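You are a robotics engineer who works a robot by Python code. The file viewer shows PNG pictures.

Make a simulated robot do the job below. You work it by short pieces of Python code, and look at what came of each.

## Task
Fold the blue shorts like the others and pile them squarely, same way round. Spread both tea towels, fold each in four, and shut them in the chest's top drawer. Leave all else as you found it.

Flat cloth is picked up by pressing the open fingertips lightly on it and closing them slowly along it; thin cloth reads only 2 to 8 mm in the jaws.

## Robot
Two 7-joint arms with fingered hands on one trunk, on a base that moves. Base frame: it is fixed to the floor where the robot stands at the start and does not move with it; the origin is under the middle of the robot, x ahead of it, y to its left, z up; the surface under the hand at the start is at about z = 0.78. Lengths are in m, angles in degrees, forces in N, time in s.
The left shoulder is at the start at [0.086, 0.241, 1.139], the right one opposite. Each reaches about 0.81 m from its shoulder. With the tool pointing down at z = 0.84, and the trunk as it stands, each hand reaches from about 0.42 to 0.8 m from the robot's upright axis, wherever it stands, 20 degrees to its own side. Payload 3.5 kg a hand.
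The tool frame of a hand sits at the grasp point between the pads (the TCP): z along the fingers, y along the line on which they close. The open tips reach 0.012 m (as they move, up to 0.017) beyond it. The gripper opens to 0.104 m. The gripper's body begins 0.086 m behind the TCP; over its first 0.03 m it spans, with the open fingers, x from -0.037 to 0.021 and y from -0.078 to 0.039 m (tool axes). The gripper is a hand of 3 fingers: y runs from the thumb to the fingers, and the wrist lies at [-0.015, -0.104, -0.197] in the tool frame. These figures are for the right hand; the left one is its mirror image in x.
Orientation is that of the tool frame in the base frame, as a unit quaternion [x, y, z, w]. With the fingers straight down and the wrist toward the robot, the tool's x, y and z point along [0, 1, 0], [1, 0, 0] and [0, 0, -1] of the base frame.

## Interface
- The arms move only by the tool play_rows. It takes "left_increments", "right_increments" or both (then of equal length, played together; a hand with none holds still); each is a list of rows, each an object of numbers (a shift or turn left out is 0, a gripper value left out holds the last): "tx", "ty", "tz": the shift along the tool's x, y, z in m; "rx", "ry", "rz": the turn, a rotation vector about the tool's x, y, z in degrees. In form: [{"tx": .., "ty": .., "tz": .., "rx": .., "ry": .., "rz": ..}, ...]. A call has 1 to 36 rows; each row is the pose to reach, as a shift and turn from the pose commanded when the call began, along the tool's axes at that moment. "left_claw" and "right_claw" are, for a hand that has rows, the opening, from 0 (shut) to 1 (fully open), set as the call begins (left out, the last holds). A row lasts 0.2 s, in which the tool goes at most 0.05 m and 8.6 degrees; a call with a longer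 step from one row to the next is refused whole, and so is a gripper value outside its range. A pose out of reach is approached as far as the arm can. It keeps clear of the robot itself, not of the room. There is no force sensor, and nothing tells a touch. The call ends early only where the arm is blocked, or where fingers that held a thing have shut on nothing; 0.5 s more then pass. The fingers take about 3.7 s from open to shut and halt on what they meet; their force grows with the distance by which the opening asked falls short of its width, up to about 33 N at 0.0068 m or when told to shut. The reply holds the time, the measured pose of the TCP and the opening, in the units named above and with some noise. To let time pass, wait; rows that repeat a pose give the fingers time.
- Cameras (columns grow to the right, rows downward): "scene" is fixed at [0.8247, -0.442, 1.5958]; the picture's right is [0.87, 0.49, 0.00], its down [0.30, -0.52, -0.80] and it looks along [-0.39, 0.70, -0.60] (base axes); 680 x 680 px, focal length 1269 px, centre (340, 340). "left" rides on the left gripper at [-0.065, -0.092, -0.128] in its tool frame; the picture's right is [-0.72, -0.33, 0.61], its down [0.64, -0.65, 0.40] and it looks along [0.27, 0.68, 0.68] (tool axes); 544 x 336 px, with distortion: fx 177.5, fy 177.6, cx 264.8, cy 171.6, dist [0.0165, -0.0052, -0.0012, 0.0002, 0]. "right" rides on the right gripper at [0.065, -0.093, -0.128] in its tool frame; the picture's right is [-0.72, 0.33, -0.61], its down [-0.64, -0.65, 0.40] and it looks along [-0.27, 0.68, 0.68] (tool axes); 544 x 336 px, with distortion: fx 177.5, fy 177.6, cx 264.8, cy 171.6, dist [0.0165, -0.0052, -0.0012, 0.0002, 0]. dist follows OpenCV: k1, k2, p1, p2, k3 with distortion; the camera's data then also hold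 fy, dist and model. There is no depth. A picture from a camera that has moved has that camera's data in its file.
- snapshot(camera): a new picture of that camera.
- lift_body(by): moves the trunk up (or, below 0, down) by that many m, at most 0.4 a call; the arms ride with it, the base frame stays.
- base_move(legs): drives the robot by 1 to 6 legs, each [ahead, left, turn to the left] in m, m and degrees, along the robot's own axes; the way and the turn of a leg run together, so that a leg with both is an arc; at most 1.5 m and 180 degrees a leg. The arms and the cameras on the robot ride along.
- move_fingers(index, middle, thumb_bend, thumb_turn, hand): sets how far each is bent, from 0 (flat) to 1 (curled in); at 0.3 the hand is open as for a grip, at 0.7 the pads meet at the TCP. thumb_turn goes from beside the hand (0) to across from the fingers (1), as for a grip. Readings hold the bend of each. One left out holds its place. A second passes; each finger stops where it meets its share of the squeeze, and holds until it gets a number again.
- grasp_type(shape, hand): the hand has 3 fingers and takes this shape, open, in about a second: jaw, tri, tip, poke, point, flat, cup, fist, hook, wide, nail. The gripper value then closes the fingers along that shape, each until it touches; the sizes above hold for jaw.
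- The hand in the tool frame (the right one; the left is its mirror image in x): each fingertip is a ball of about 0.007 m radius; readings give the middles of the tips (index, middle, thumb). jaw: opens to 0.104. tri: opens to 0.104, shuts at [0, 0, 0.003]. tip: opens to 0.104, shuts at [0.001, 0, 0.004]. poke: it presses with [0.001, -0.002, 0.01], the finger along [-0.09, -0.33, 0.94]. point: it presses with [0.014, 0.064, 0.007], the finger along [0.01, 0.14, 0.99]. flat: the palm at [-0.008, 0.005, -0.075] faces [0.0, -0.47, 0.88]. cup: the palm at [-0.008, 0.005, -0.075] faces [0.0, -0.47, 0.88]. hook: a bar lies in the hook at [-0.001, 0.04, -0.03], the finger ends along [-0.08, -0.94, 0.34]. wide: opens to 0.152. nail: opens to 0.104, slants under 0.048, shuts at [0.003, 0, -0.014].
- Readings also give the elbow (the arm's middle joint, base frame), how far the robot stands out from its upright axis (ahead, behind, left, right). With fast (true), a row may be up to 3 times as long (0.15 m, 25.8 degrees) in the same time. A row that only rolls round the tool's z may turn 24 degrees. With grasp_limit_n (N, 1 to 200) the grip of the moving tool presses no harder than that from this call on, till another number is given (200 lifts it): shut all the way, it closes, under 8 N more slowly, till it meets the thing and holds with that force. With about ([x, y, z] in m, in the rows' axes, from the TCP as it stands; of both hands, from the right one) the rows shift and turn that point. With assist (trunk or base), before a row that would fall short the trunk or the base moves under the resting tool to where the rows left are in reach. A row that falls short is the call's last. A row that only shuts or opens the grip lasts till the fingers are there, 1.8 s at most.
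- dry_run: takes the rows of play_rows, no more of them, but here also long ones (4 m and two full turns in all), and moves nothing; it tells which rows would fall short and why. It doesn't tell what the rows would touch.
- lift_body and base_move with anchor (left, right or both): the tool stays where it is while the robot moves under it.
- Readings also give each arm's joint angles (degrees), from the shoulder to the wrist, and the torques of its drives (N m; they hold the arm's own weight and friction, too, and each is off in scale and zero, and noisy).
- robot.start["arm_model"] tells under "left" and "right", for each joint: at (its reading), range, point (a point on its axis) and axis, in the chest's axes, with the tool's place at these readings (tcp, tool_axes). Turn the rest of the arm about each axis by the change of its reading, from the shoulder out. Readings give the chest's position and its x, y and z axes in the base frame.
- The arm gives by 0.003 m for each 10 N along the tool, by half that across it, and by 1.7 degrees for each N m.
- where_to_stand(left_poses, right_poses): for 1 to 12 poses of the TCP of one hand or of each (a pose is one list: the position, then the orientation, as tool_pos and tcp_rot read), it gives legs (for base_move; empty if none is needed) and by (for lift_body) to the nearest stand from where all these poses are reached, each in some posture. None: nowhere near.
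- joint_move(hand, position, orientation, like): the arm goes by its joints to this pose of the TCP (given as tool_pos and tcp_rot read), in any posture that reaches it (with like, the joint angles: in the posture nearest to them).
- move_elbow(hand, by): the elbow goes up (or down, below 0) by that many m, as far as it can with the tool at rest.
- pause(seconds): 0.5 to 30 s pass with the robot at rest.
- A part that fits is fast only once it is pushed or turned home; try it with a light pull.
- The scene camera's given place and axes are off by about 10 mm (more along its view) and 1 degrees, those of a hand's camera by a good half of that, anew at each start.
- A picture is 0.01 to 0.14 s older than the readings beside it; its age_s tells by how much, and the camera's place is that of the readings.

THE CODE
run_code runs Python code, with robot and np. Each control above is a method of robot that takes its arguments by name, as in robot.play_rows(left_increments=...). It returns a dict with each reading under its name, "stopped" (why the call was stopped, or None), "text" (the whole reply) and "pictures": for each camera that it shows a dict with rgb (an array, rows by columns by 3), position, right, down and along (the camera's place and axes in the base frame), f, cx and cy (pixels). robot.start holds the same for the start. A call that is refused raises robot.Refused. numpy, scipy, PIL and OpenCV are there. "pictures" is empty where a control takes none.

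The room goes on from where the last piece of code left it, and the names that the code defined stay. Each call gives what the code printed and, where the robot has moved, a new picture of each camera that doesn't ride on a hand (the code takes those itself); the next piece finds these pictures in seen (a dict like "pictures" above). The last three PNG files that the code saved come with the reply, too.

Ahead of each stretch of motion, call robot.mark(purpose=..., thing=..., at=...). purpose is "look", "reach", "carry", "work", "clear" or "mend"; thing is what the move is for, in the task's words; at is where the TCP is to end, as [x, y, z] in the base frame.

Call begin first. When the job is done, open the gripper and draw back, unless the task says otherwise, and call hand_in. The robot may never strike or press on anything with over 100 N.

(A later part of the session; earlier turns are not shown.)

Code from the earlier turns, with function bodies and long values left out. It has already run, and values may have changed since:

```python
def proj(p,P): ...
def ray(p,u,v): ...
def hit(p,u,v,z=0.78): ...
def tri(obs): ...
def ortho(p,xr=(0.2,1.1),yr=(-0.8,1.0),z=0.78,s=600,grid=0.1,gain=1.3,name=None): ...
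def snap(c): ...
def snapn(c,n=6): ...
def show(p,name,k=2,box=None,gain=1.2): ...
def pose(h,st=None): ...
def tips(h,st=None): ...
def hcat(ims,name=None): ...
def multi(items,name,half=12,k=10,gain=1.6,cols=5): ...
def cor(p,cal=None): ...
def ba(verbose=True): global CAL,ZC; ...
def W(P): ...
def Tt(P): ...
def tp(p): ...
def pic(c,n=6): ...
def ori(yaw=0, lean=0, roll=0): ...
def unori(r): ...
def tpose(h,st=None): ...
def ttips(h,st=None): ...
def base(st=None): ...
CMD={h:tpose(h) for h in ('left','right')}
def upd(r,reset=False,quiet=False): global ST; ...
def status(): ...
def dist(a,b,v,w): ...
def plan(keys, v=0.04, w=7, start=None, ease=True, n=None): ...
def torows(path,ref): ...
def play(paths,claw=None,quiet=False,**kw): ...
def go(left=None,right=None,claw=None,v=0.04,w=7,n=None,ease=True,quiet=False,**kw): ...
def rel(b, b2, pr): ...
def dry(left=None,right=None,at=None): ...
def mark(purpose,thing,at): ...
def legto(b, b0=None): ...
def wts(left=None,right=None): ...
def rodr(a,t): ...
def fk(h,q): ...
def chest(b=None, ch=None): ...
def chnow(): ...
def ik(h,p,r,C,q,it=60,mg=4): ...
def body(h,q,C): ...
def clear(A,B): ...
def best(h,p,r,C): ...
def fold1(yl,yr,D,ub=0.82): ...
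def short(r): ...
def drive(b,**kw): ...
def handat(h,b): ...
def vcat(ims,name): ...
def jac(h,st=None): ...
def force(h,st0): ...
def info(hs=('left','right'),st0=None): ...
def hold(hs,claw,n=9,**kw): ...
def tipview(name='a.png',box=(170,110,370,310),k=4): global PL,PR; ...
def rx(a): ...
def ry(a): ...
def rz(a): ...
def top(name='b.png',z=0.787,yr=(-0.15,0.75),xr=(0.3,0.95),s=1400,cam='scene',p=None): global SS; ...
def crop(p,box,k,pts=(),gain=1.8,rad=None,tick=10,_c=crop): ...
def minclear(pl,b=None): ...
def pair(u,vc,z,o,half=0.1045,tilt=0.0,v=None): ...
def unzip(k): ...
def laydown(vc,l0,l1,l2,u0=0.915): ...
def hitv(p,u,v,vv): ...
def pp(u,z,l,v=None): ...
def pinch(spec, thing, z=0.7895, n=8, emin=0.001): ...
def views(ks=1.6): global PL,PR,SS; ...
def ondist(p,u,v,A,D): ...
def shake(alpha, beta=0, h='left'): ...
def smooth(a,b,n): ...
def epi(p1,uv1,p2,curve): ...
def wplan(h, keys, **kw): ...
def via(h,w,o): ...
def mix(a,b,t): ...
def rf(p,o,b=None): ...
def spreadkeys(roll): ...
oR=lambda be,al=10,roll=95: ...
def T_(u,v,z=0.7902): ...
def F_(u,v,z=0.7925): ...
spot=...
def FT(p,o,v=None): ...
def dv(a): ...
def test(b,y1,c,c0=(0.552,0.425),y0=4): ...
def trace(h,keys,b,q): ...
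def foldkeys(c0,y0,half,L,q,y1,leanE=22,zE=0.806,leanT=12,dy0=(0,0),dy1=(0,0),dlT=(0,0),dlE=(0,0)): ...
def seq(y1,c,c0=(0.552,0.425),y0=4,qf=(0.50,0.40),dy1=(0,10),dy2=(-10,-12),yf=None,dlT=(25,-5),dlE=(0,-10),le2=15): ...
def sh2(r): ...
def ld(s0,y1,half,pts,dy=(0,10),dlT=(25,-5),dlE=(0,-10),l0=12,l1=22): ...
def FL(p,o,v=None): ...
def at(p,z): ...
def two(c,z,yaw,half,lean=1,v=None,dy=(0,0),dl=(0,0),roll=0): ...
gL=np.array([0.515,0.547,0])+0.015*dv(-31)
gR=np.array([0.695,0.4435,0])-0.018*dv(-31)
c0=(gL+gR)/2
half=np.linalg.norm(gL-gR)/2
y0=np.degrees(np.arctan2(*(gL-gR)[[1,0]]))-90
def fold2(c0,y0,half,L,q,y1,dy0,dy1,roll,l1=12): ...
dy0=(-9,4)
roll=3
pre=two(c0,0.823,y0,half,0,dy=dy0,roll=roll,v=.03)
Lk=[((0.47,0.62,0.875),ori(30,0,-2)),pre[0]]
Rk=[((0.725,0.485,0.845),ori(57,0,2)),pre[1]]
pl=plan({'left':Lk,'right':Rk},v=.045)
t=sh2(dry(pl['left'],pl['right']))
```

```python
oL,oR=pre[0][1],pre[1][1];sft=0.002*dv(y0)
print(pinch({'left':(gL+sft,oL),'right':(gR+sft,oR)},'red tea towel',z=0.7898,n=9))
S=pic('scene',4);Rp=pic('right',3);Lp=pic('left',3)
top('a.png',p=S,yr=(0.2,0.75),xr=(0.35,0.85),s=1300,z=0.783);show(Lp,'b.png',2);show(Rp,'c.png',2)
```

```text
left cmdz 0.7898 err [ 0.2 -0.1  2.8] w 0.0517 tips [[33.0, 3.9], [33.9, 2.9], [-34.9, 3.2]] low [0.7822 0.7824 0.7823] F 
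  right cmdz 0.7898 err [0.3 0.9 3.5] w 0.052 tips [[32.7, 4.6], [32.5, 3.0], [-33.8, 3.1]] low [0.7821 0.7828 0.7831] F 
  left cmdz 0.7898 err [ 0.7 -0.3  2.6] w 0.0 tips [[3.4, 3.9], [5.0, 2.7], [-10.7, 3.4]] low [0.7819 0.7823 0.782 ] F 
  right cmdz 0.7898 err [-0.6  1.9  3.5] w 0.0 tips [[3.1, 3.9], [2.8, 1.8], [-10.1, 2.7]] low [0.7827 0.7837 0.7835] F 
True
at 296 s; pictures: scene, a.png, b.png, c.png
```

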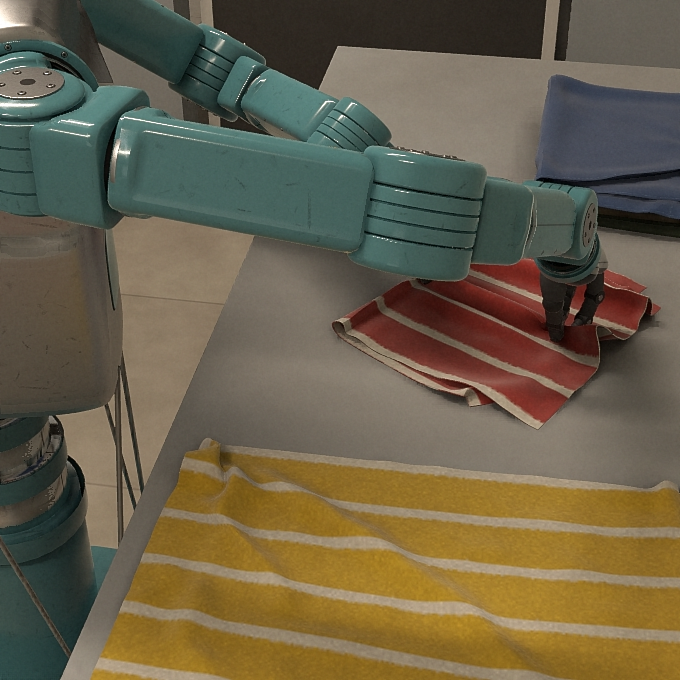

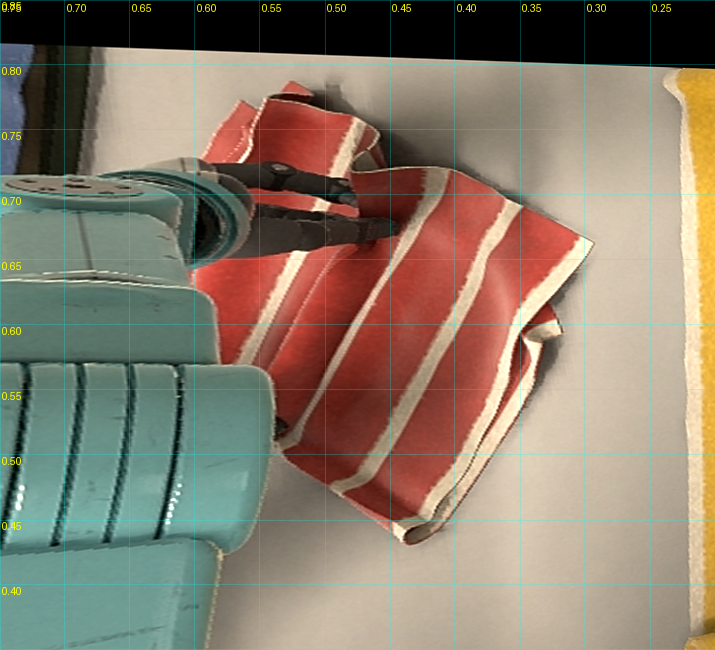

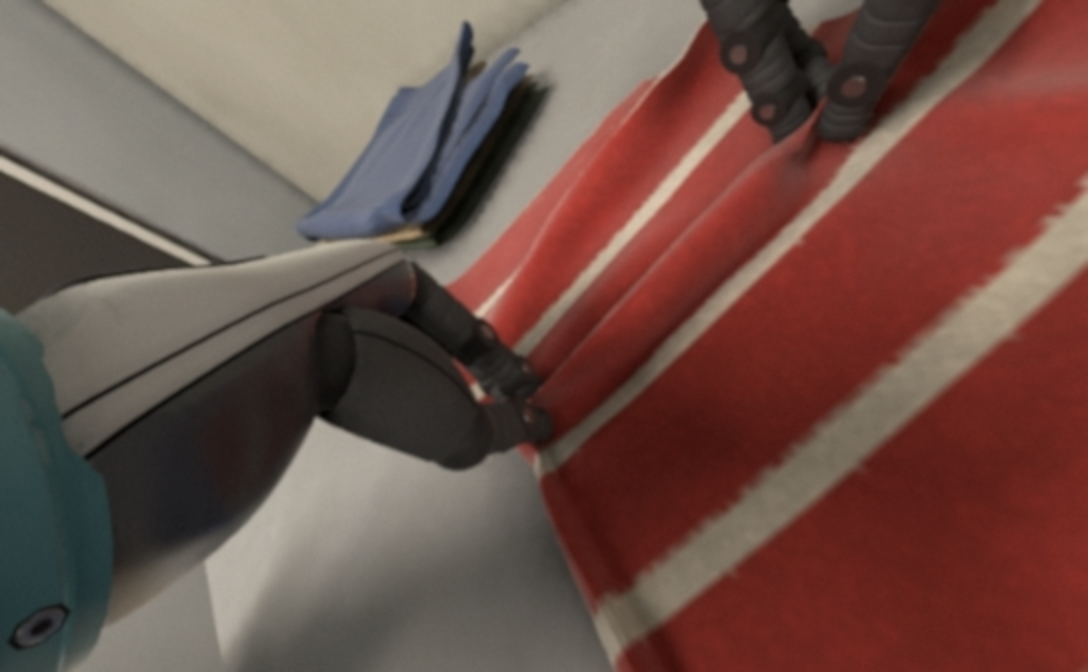

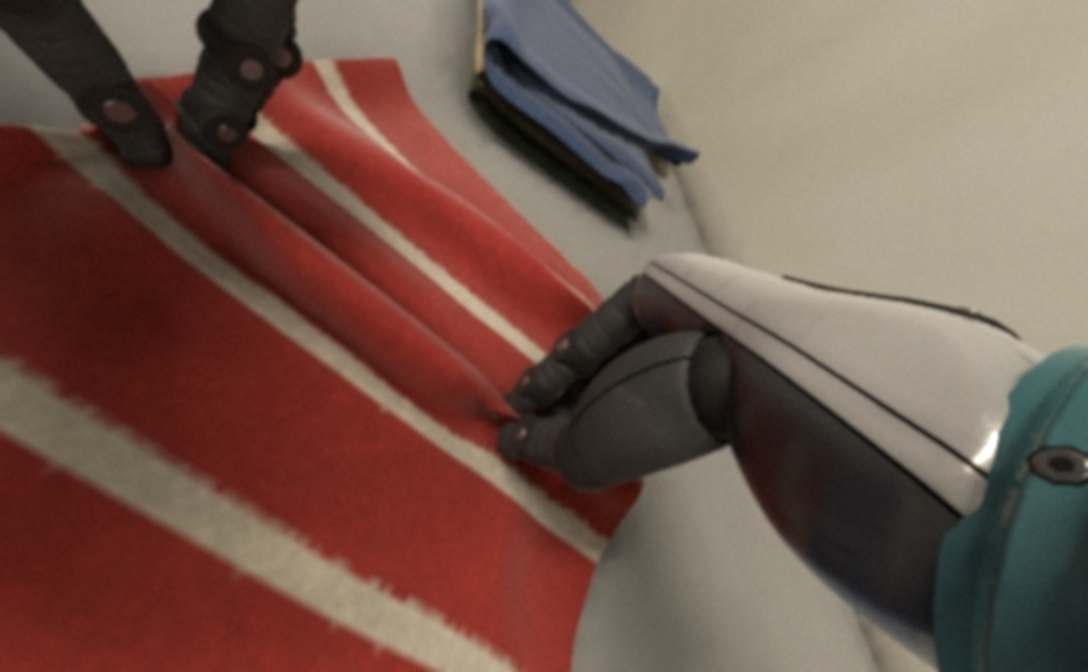

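```python
c0=(gL+gR)/2+sft
for qq,y1,l1 in [((0.53,0.44),36,15),((0.54,0.44),40,15),((0.53,0.43),45,15)]:
    up,dn=fold2(c0,y0,half,0.18,qq,y1,dy0,(-7,6),roll,l1)
    pu=plan(unzip(up),v=.03,w=5);pd=plan(unzip(dn),v=.025,start={h:pu[h][-1] for h in pu})
    t=sh2(dry(pu['left']+pd['left'],pu['right']+pd['right']));print(qq,y1,t,len(pu['left']),len(pd['left']),minclear({h:pu[h]+pd[h] for h in pu}))
    if t=='OK':break
if t=='OK':
    mark('work','red tea towel',up[-1][1][0]);play(pu)
    S=pic('scene',2);Lp=pic('left',2);Rp=pic('right',2)
    crop(S,(440,120,680,420),3,gain=1.9).save('a.png');show(Lp,'b.png',2);show(Rp,'c.png',2)
```

```text
(0.53, 0.44) 36 OK 12 13 0.03
left [0.6341 0.623  0.996 ] [29.1  8.  -2.9] err mm [ 0.1 -0.5  1. ] w 0.0 tipz [0.9929 0.9933 0.9912] elb [0.28 0.74 1.11]
right [0.7371 0.4821 0.9953] [42.1  8.1  3.1] err mm [ 0.4 -0.1  0.3] w 0.0 tipz [0.9922 0.9921 0.9912] elb [0.54 0.12 1.22]
t 298.8 base [ 0.0652  0.3249 28.1   ] chest [0.1244 0.3529 1.1428]
at 301 s; pictures: scene, a.png, b.png, c.png
```

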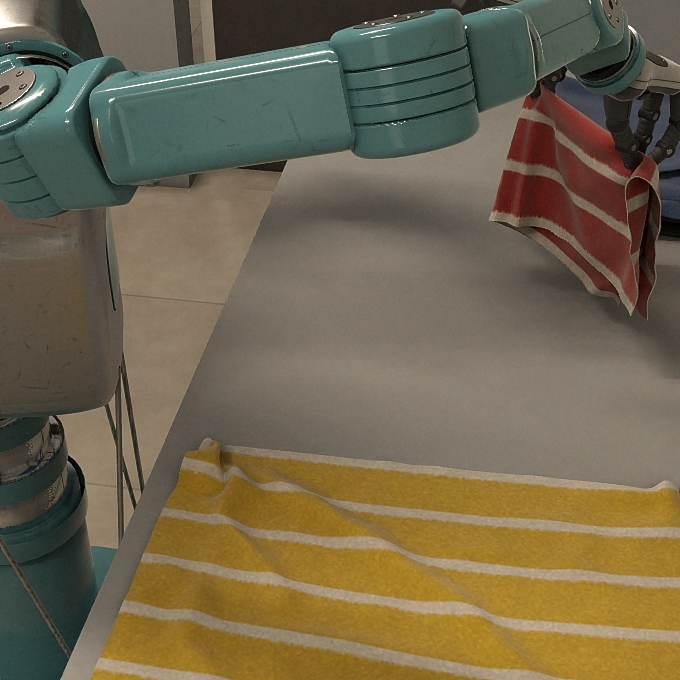

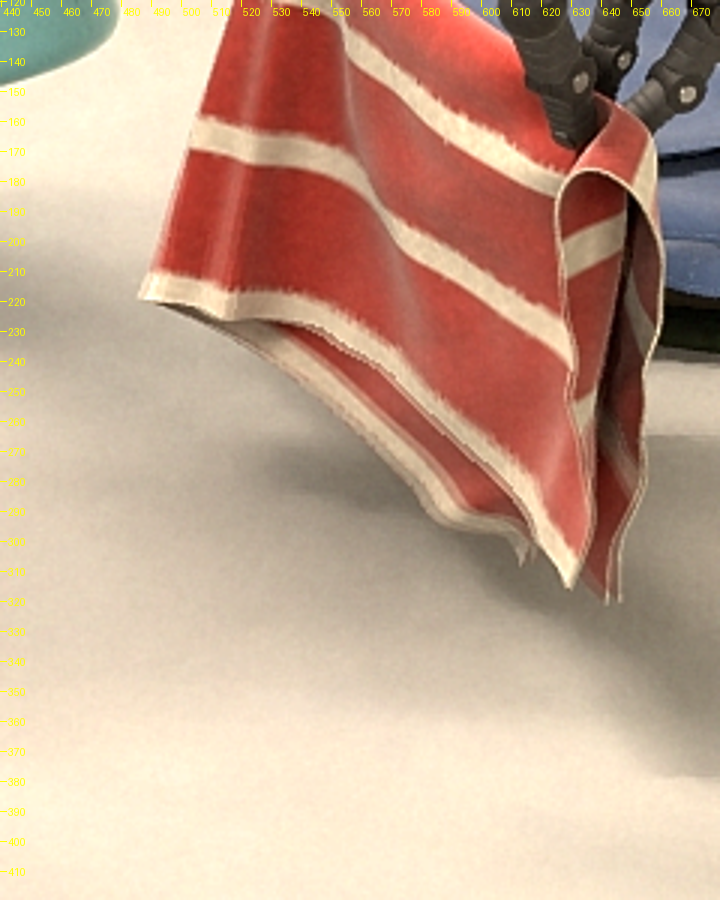

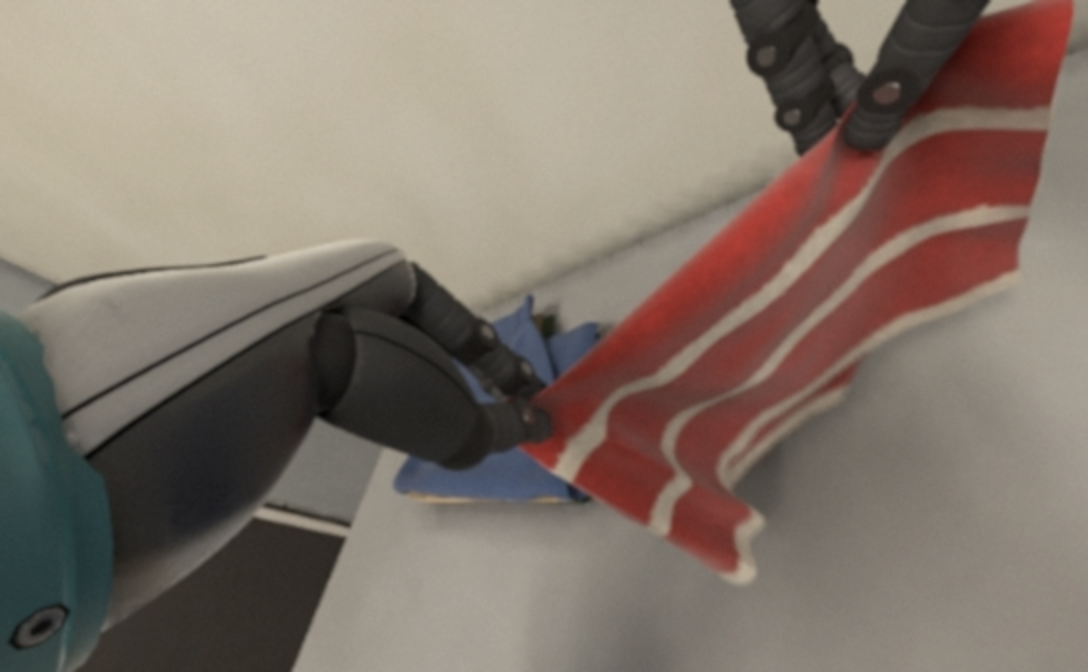

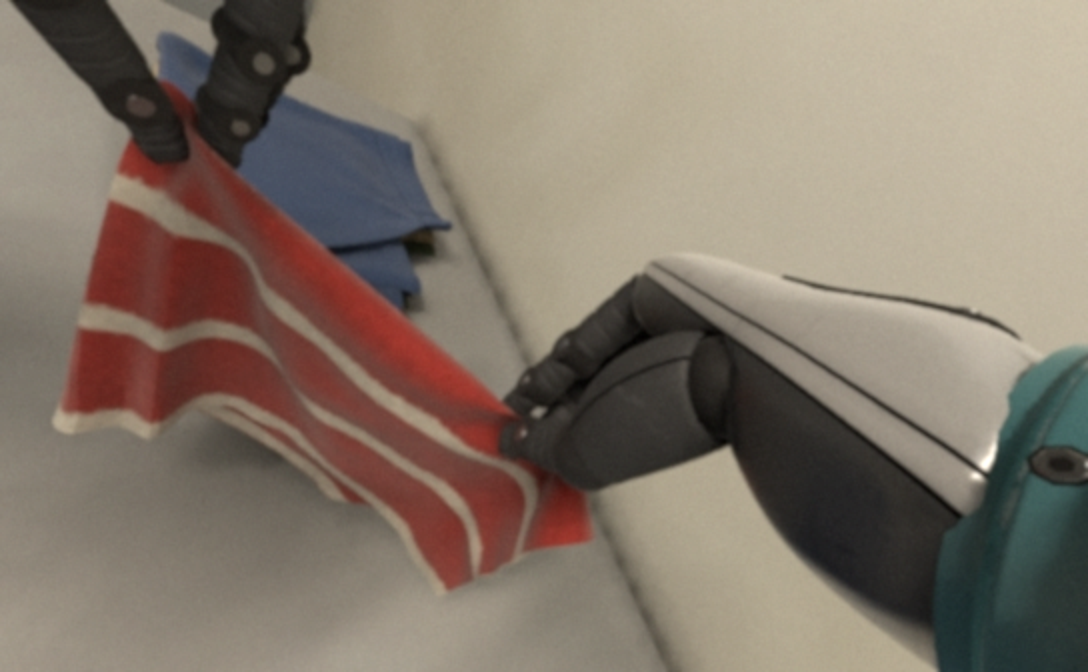

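```python
mark('work','red tea towel',dn[-1][1][0]);play(pd)
S=pic('scene',4);Lp=pic('left',2);Rp=pic('right',2)
crop(S,(380,190,680,420),3,gain=1.9).save('a.png');show(Lp,'b.png',2);show(Rp,'c.png',2)
```

```text
left [0.4788 0.5103 0.8082] [28.9 14.9 -2.8] err mm [ 0.1 -0.3  0.2] w 0.0 tipz [0.8055 0.8062 0.8022] elb [0.24 0.72 0.98]
right [0.5814 0.3695 0.8085] [42.2 15.1  2.9] err mm [0.  0.2 0.5] w 0.0 tipz [0.8058 0.8057 0.8033] elb [ 0.4  -0.01  0.93]
t 304.4 base [ 0.0652  0.3249 28.1   ] chest [0.1246 0.3533 1.1424]
at 305 s; pictures: scene, a.png, b.png, c.png
```

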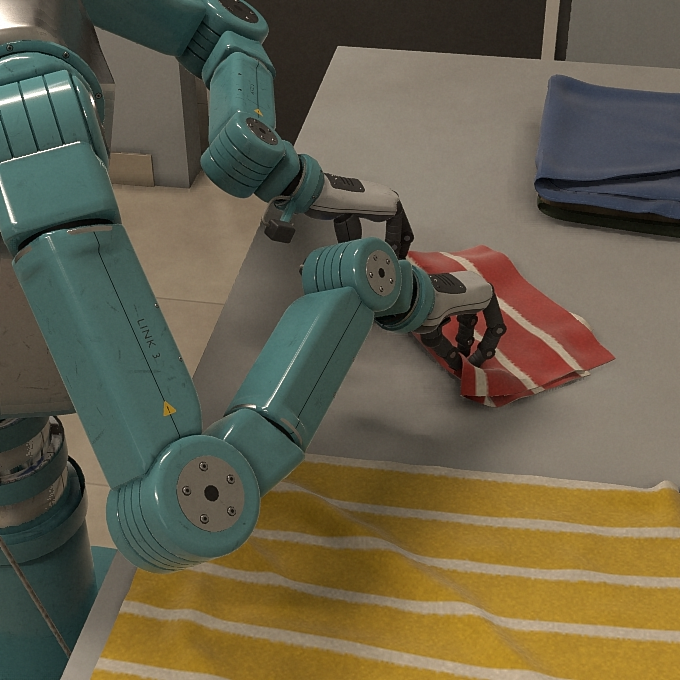

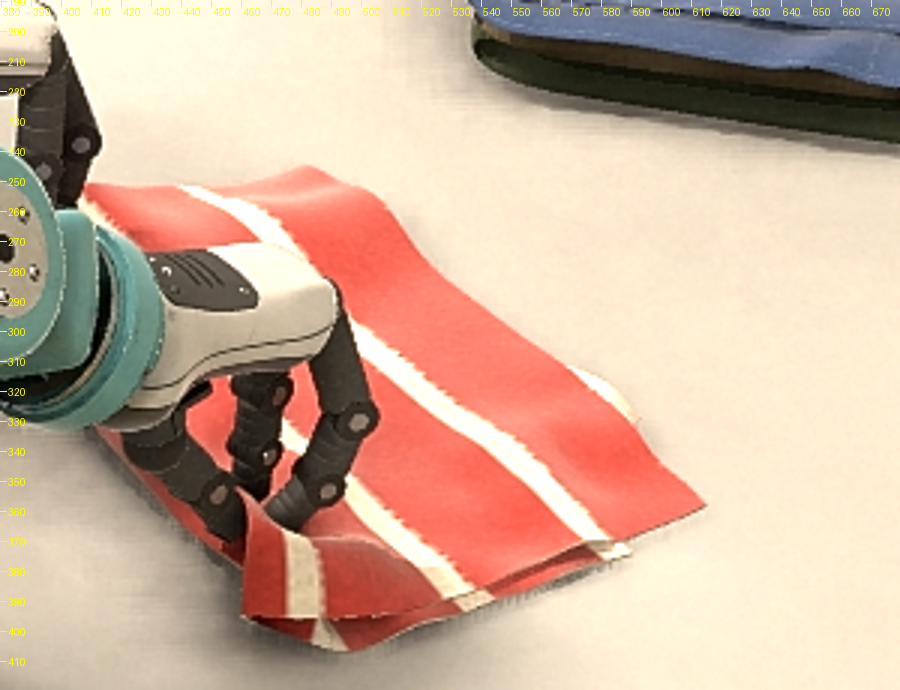

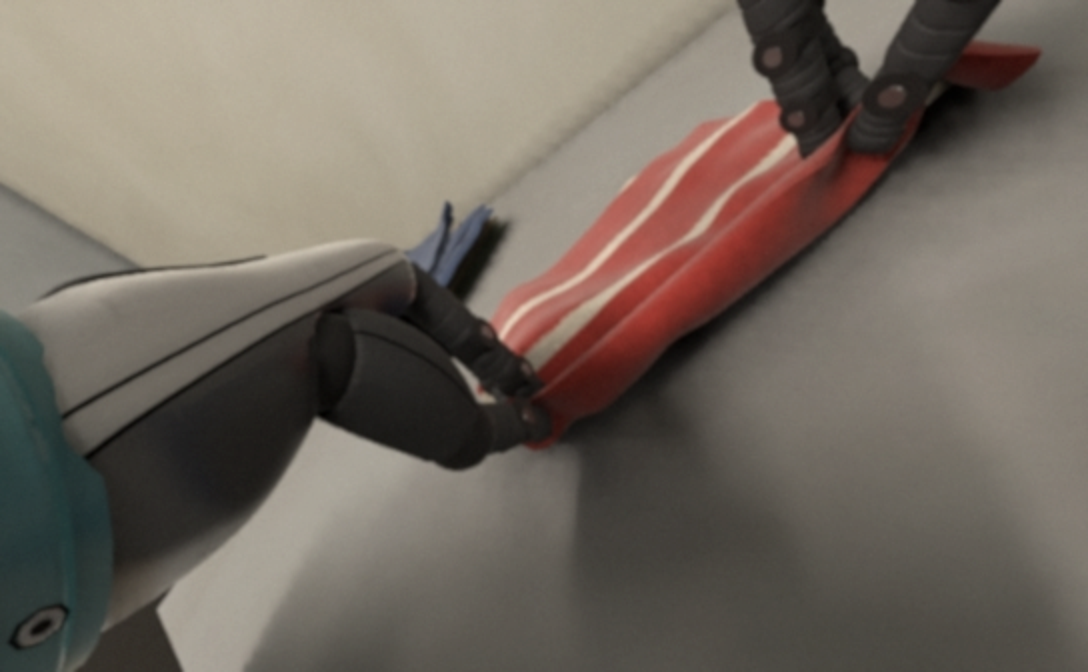

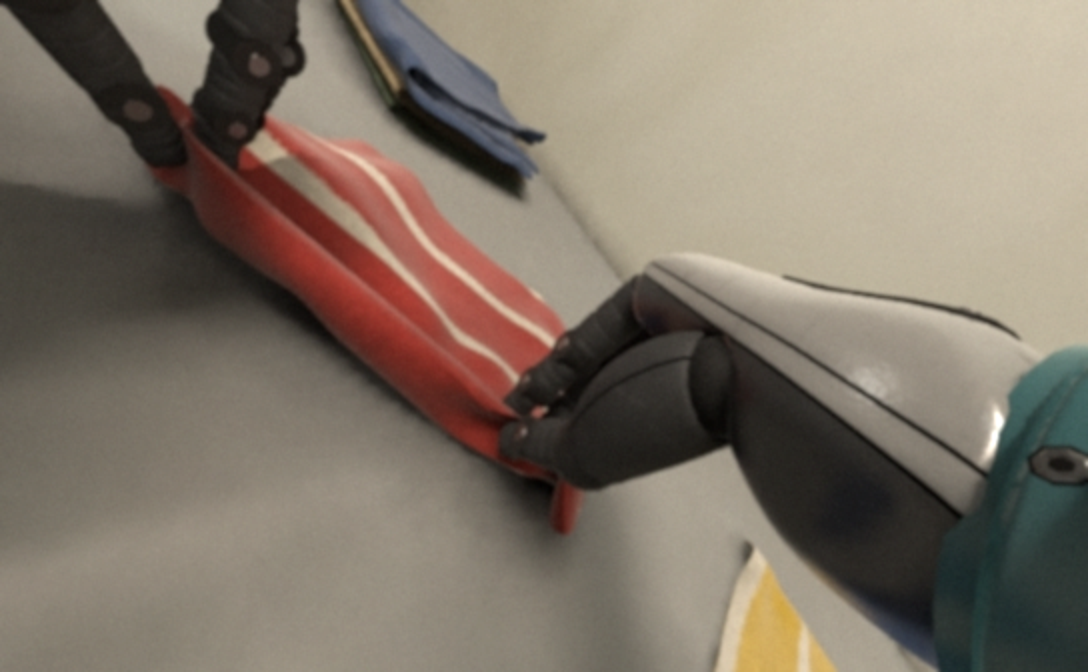

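```python
d1=dv(y1)
def rel_keys(h,back=0.018,up=0.075):
    p,o=CMD[h];yw,ln,rl=unori(o)
    return [(p-d1*back+[0,0,.001],o,.003),(p-d1*(back+.006)+[0,0,.025],ori(yw,ln-4,rl),.02),(p-d1*(back+.01)+[0,0,up],ori(yw,ln-10,rl))]
K={h:rel_keys(h) for h in ('left','right')}
pl=plan(K,ease=False);t=sh2(dry(pl['left'],pl['right']));print(t,len(pl['left']),minclear(pl))
if t=='OK':
    mark('clear','red tea towel',K['right'][-1][0]);play(pl,claw={'left':.4,'right':.4})
    S=pic('scene',6);Lp=pic('left',4);Rp=pic('right',4)
    crop(S,(350,190,680,440),3,gain=1.9).save('a.png')
    hcat([top(None,p=Lp,yr=(0.25,0.7),xr=(0.38,0.8),s=1300,z=0.788),top(None,p=Rp,yr=(0.25,0.7),xr=(0.38,0.8),s=1300,z=0.788)],'b.png');show(Rp,'c.png',2)
```

```text
OK 9 0.032
left [0.4558 0.4939 0.8834] [29.1  5.1 -3. ] err mm [-0.2 -0.3  0.4] w 0.0423 tipz [0.8825 0.8815 0.8786] elb [0.26 0.72 1.01]
right [0.5582 0.353  0.8829] [42.1  5.1  2.9] err mm [-0.4  0.1 -0.1] w 0.043 tipz [0.8818 0.8811 0.8774] elb [0.43 0.01 0.94]
t 306.9 base [ 0.0652  0.3249 28.1   ] chest [0.1243 0.3531 1.1427]
at 307 s; pictures: scene, a.png, b.png, c.png
```

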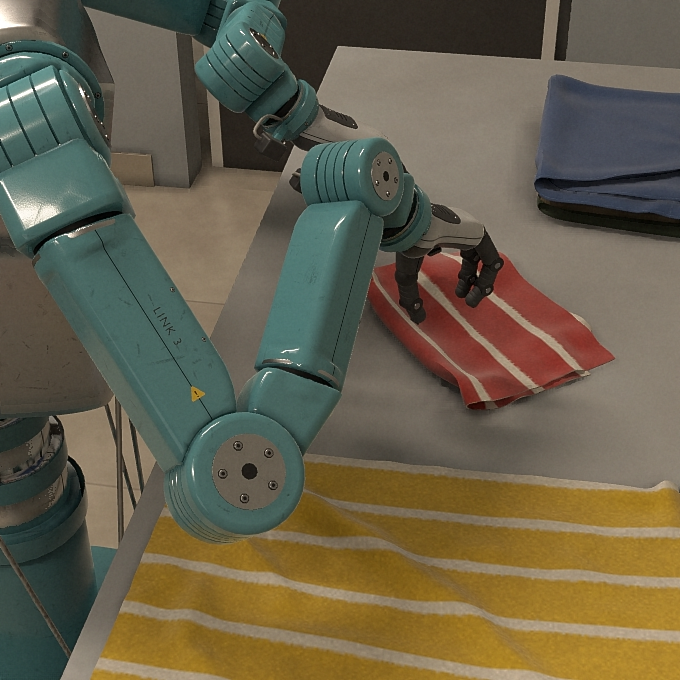

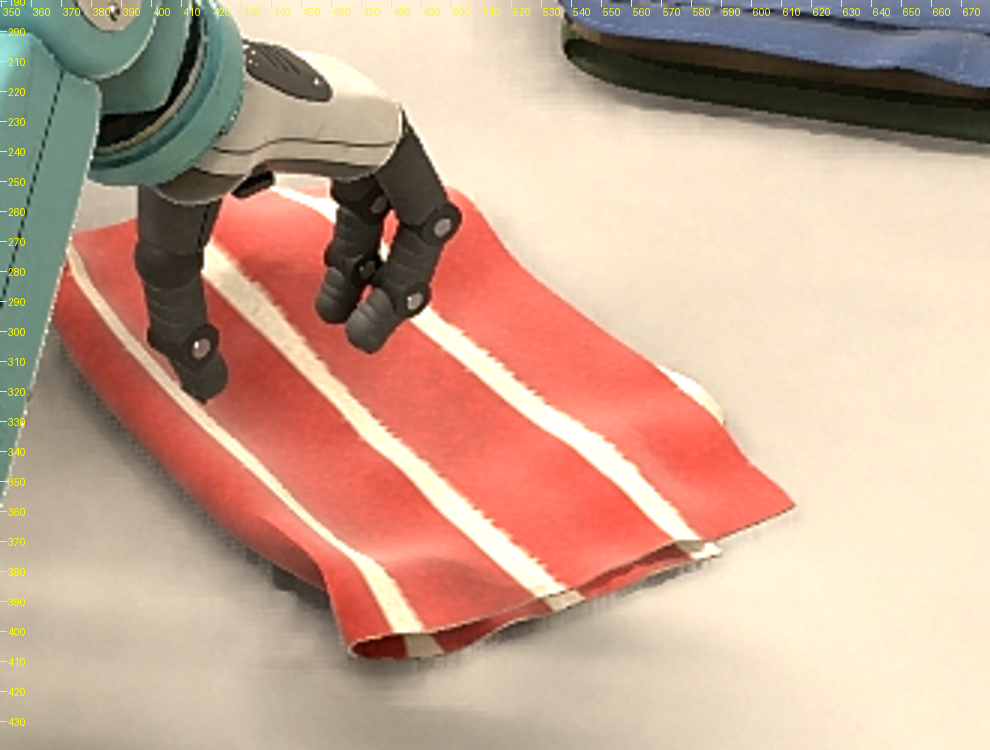

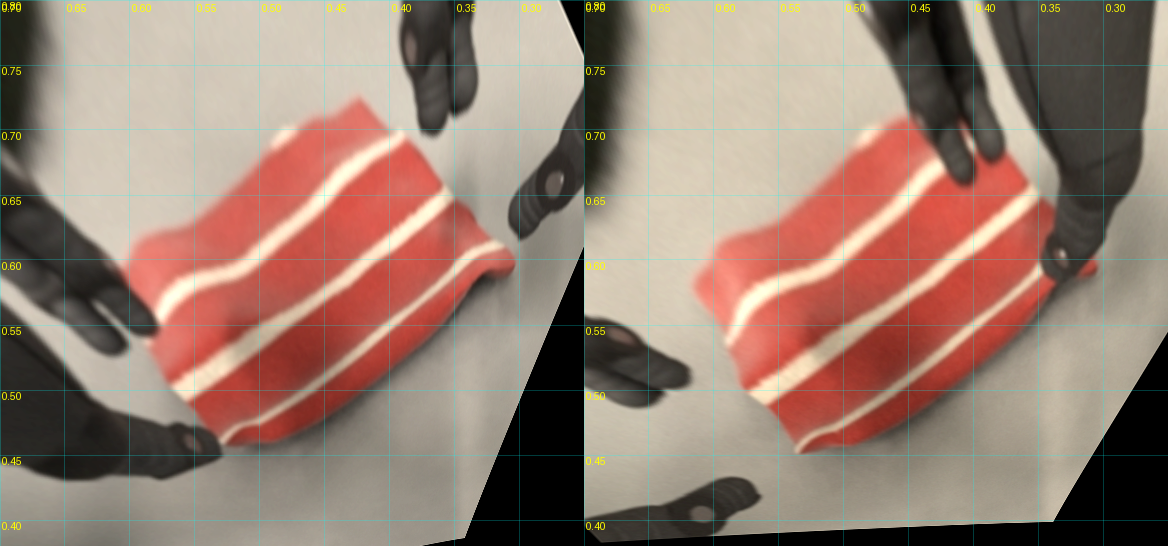

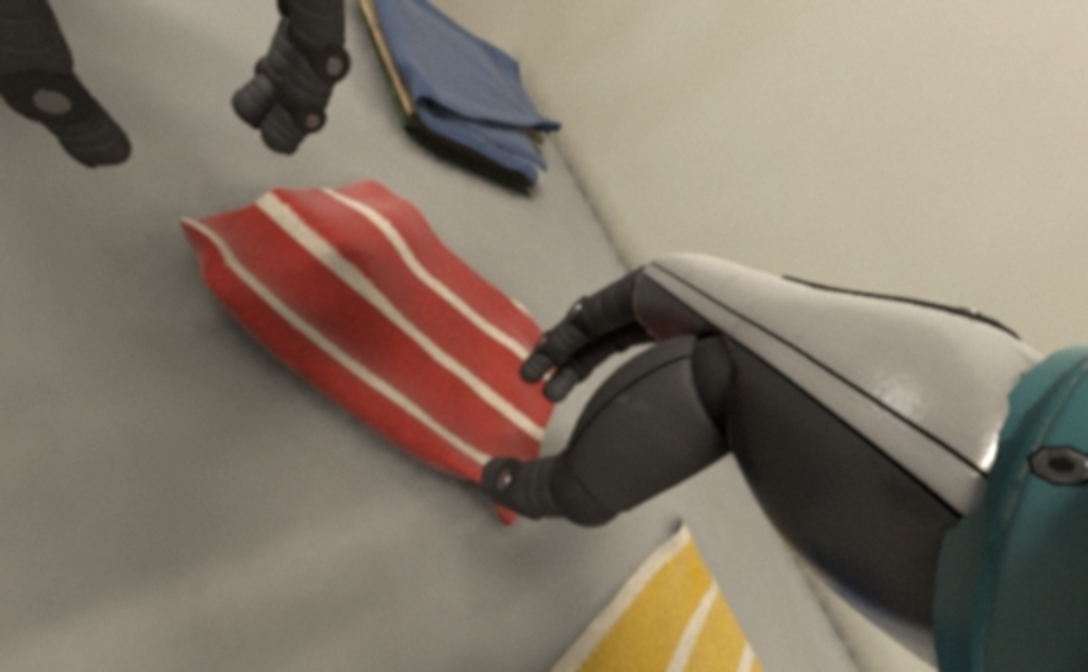

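```python
def seqY(y1,c,c0=(0.57,0.055),y0=1,half=.145,dy1=(0,10),dy2=(-14,-6),qf=(0.53,0.0),yf=10,h2=.095):
    c=np.array([c[0],c[1],0.]);q=c-dv(y1)*0.1225;y2=y1+90
    k=[two(c0,0.85,y0,half,0),two(c0,0.79,y0,half,0)]+foldkeys(c0,y0,half,.24,q,y1,dy1=dy1,dlT=(25,-5),dlE=(0,-10))+[two(q,0.86,y1,half,8,dy=dy1),two(c,0.87,(y1+y2)/2,.14),two(c,0.83,y2,h2,0,dy=dy2,roll=3),two(c,0.789,y2,h2,0,dy=dy2,roll=3)]
    up,dn=fold2(c,y2,h2,0.175,qf,yf,dy2,(-7,6),3,15)
    return unzip(k+up+dn)
for b in [(0.03,0.075,1),(0.03,0.06,4),(0.04,0.05,6)]:
    for y1,c in [(-40,(0.60,0.03)),(-43,(0.61,0.02))]:
        K=seqY(y1,c);print(b,y1,c,sh2(dry(K['left'],K['right'],at=b)))
```

```text
(0.03, 0.075, 1) -40 (0.6, 0.03) r row 11, 12, 13, 14 (row 11: joint 7 at its end (1 is at the shoulder); short by 0.012 m and 4.0 degrees
(0.03, 0.075, 1) -43 (0.61, 0.02) r row 11, 12, 13, 14 (row 11: joint 7 at its end (1 is at the shoulder); short by 0.009 m and 3.0 degrees
(0.03, 0.06, 4) -40 (0.6, 0.03) r row 11, 12, 13, 19 (row 11: joint 7 at its end (1 is at the shoulder); short by 0.007 m and 2.0 degrees
(0.03, 0.06, 4) -43 (0.61, 0.02) r row 11, 12, 13, 19 (row 11: joint 7 at its end (1 is at the shoulder); short by 0.004 m and 1.0 degrees
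(0.04, 0.05, 6) -40 (0.6, 0.03) r row 9, 19 (row 9: the arm would meet the robot's body; short by 0.049 m and 4.0 degrees
(0.04, 0.05, 6) -43 (0.61, 0.02) r row 19 (row 19: joint 5 at its end (1 is at the shoulder); short by 0.032 m and 1.0 degrees
at 307 s; pictures: scene
```

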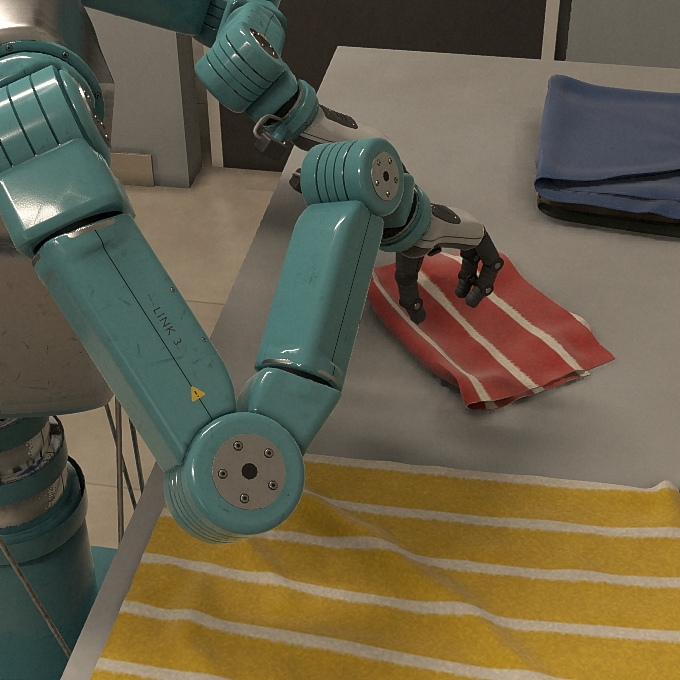

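```python
b=(0.033,0.055,6)
mark('reach','yellow tea towel',handat('right',b));drive(b)
S=pic('scene',6);Lp=pic('left',6);Rp=pic('right',6)
ims=[top(None,p=p,yr=(-0.18,0.28),xr=(0.28,0.88),s=1000,z=0.782) for p in (S,Lp,Rp)];hcat(ims,'a.png')
crop(S,(330,200,650,440),3,gain=1.9).save('b.png')
```

```text
left [0.4568 0.0678 0.8832] [ 7.2  5.2 -2.9] err mm [0. 0. 0.] w 0.0423 tipz [0.8823 0.8814 0.8783] elb [0.36 0.35 1.01]
right [ 0.499  -0.102   0.8828] [20.1  5.   2.9] err mm [0. 0. 0.] w 0.043 tipz [0.8817 0.8809 0.8773] elb [ 0.26 -0.37  0.94]
t 309.1 base [0.0331 0.0536 6.2   ] chest [0.0963 0.0606 1.1428]
clock: 309.1
at 309 s; pictures: scene, a.png, b.png
```

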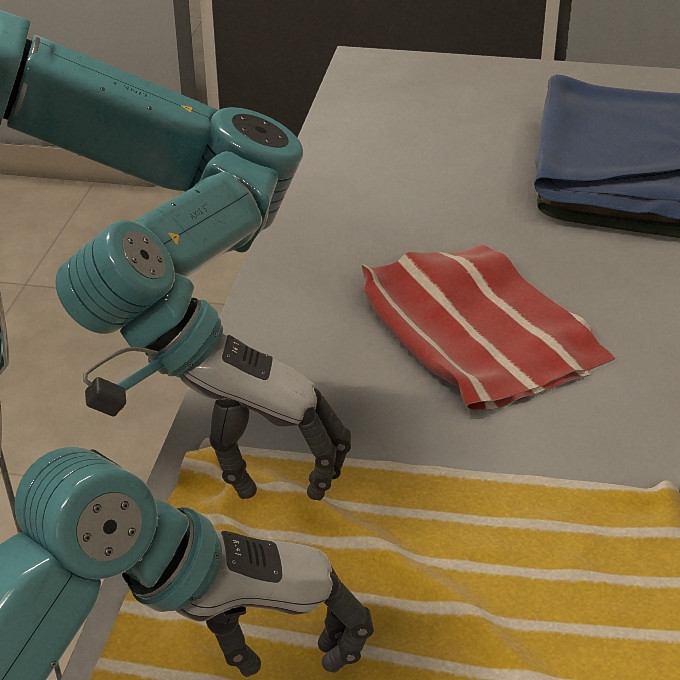

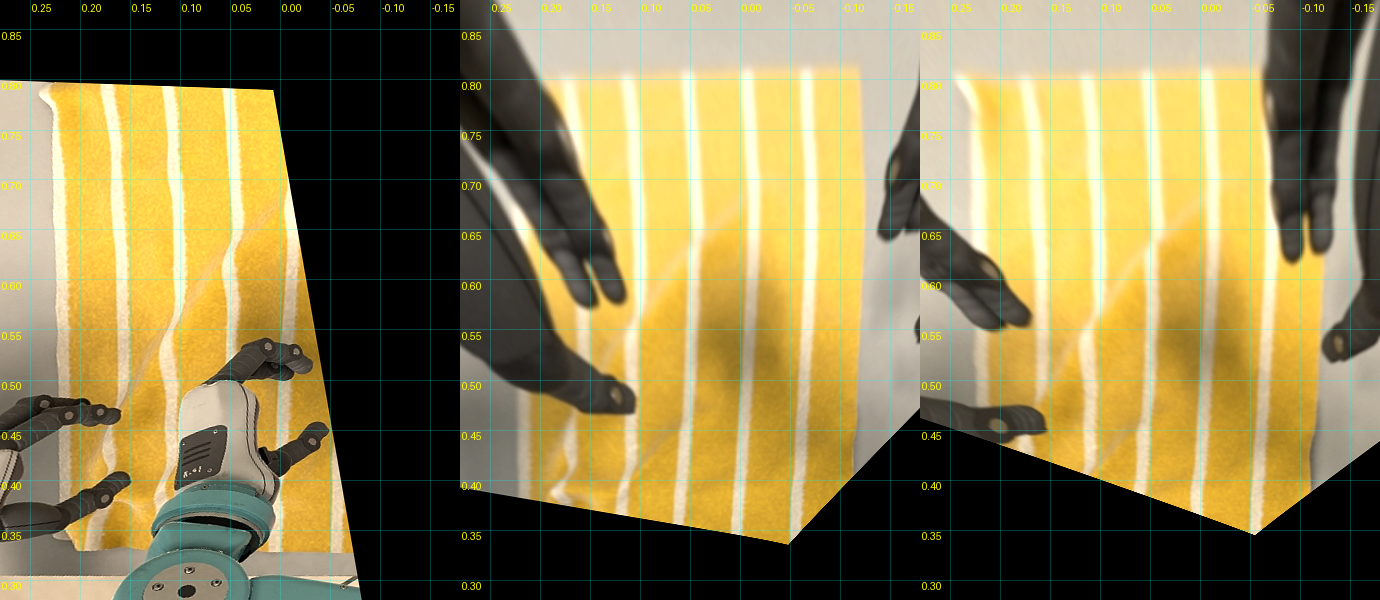

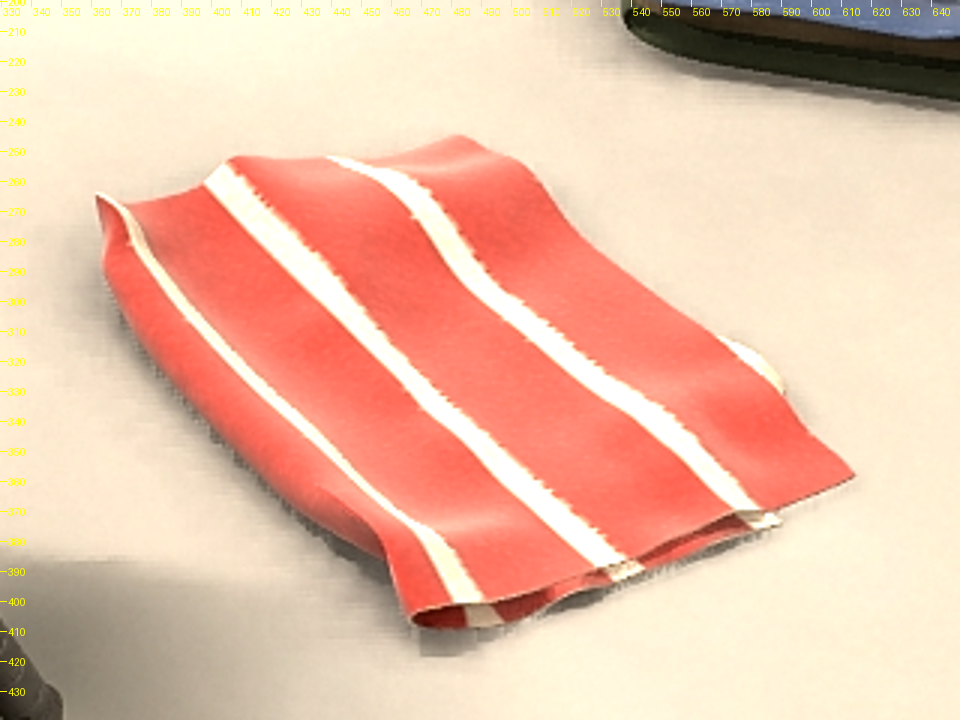

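```python
gL,gR=np.array([0.560,0.198,0]),np.array([0.569,-0.097,0]);y0=1.7;o=ori(y0,0.2)
Lk=[((0.535,0.17,0.855),ori(3,2,-1)),(at(gL,0.815),o,.03)];Rk=[((0.555,-0.098,0.855),ori(7,2,1)),(at(gR,0.815),o,.03)]
pl=plan({'left':Lk,'right':Rk},v=.045);t=sh2(dry(pl['left'],pl['right']));print(t,minclear(pl))
if t=='OK':
    mark('reach','yellow tea towel',at(gR,0.7895));play(pl,claw={'left':.5,'right':.5},quiet=True)
    print(pinch({'left':(gL,o),'right':(gR,o)},'yellow tea towel',z=0.7892,n=9))
    S=pic('scene',4);Lp=pic('left',4);Rp=pic('right',4)
    ims=[top(None,p=p,yr=(-0.18,0.28),xr=(0.28,0.88),s=1000,z=0.782) for p in (S,Lp,Rp)];hcat(ims,'a.png');show(Lp,'b.png',2);show(Rp,'c.png',2)
```

```text
OK 0.043
  left cmdz 0.7892 err [-0.2 -0.9  2.9] w 0.0505 tips [[31.6, 4.7], [33.7, 3.8], [-34.6, 2.2]] low [0.7807 0.7815 0.7826] F 
  right cmdz 0.7892 err [0.5 0.1 3.3] w 0.0515 tips [[32.2, 4.1], [32.2, 4.4], [-34.2, 3.3]] low [0.7816 0.7813 0.782 ] F 
  left cmdz 0.7892 err [ 0.7 -1.1  5.1] w 0.0 tips [[3.0, 4.0], [4.4, 3.9], [-10.3, 2.4]] low [0.7833 0.7834 0.7848] F 
  right cmdz 0.7892 err [-0.3  0.6  4.1] w 0.0 tips [[0.6, 3.1], [1.8, 4.3], [-13.2, 3.0]] low [0.7832 0.782  0.7832] F 
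True
at 317 s; pictures: scene, a.png, b.png, c.png
```

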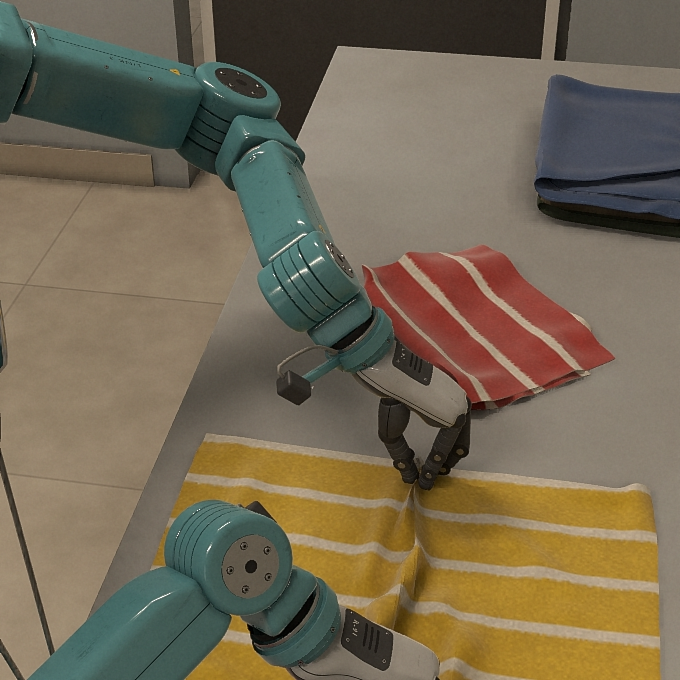

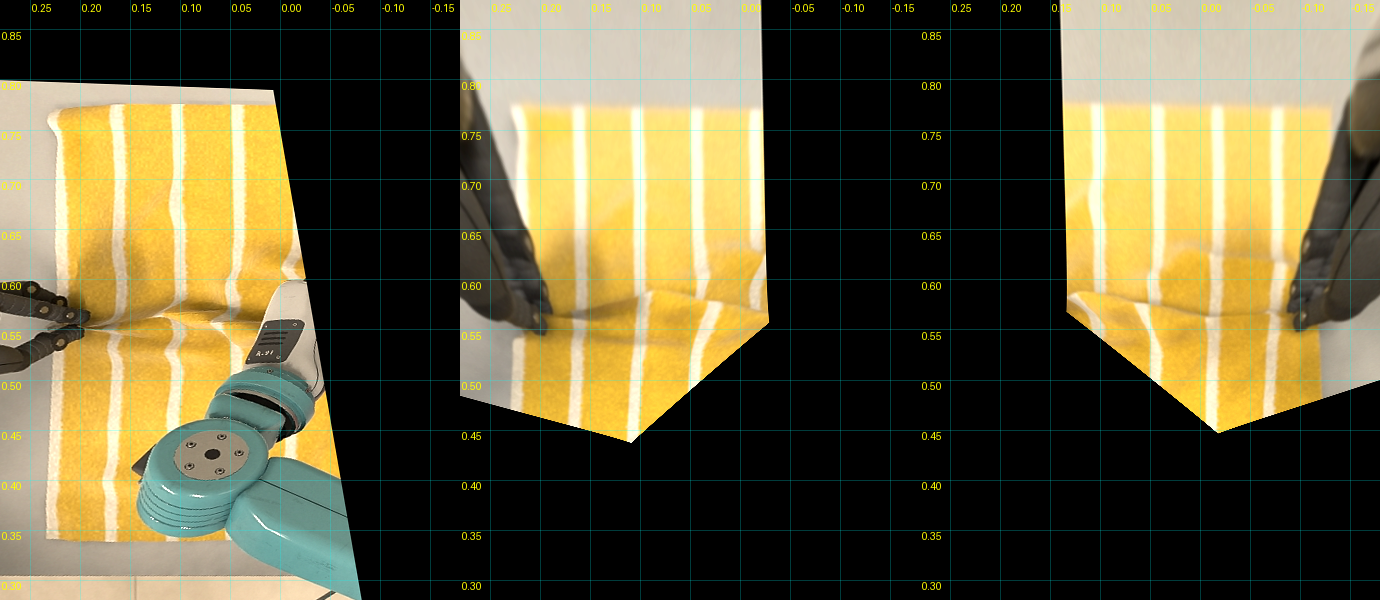

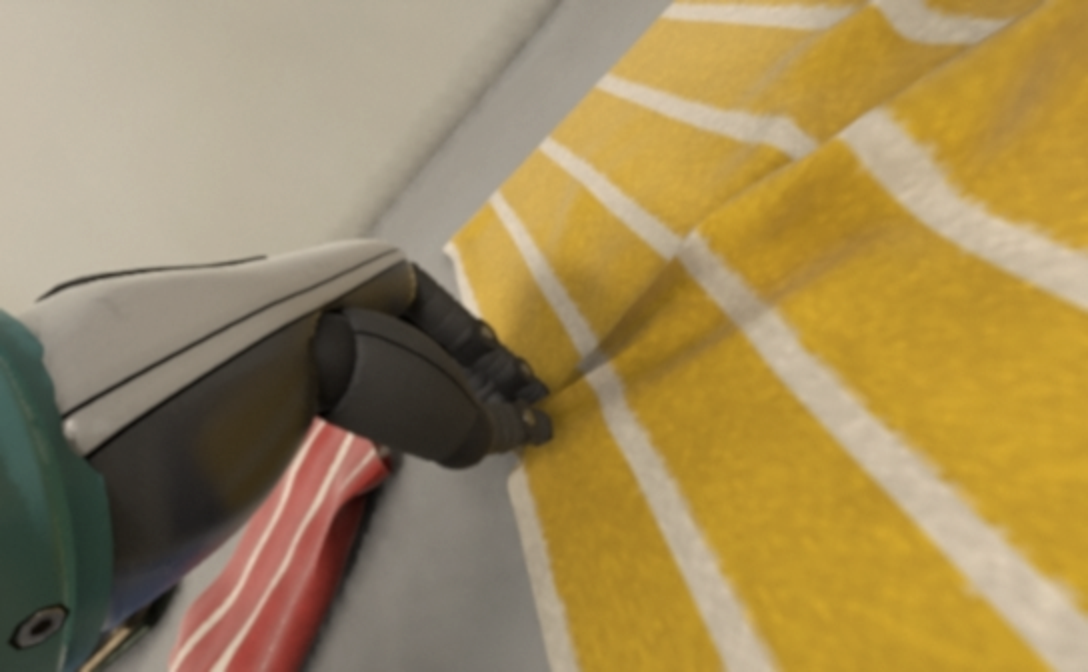

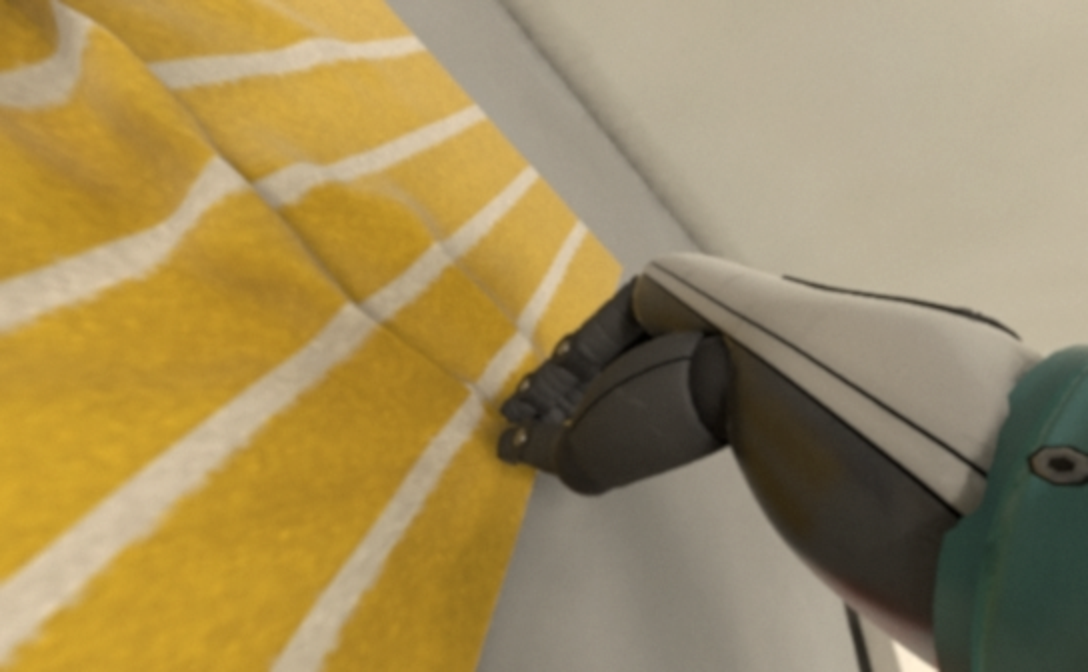

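```python
c0=(gL+gR)/2;half=np.linalg.norm(gL-gR)/2;y1=-44;c=np.array([0.605,0.02,0]);q=c-dv(y1)*0.1225
ks=foldkeys(c0,y0,half,.24,q,y1,dy1=(0,10),dlT=(25,-5),dlE=(0,-10))
K=unzip(ks[:3]);K={h:[k[0]+(0.025,),k[1],k[2]] for h,k in K.items()}
pu=plan(K,v=.035,w=5);s0=q+dv(y1)*0.255
KD=ld(s0,y1,half,[(0.027,1.02),(0.10,0.975),(0.18,0.89),(0.255,0.806)])
pd=plan(KD,v=.028,w=5,start={h:pu[h][-1] for h in pu})
t=sh2(dry(pu['left']+pd['left'],pu['right']+pd['right']));print(t,len(pu['left']),len(pd['left']))
if t=='OK':
    mark('work','yellow tea towel',ks[2][1][0]);play(pu)
    S=pic('scene',1);Lp=pic('left',2);Rp=pic('right',2)
    show(Lp,'b.png',2);show(Rp,'c.png',2)
```

```text
l row 17 (row 17: the arm is stretched; short by 0.005 m and 1.0 degrees 17 15
at 317 s; pictures: scene
```

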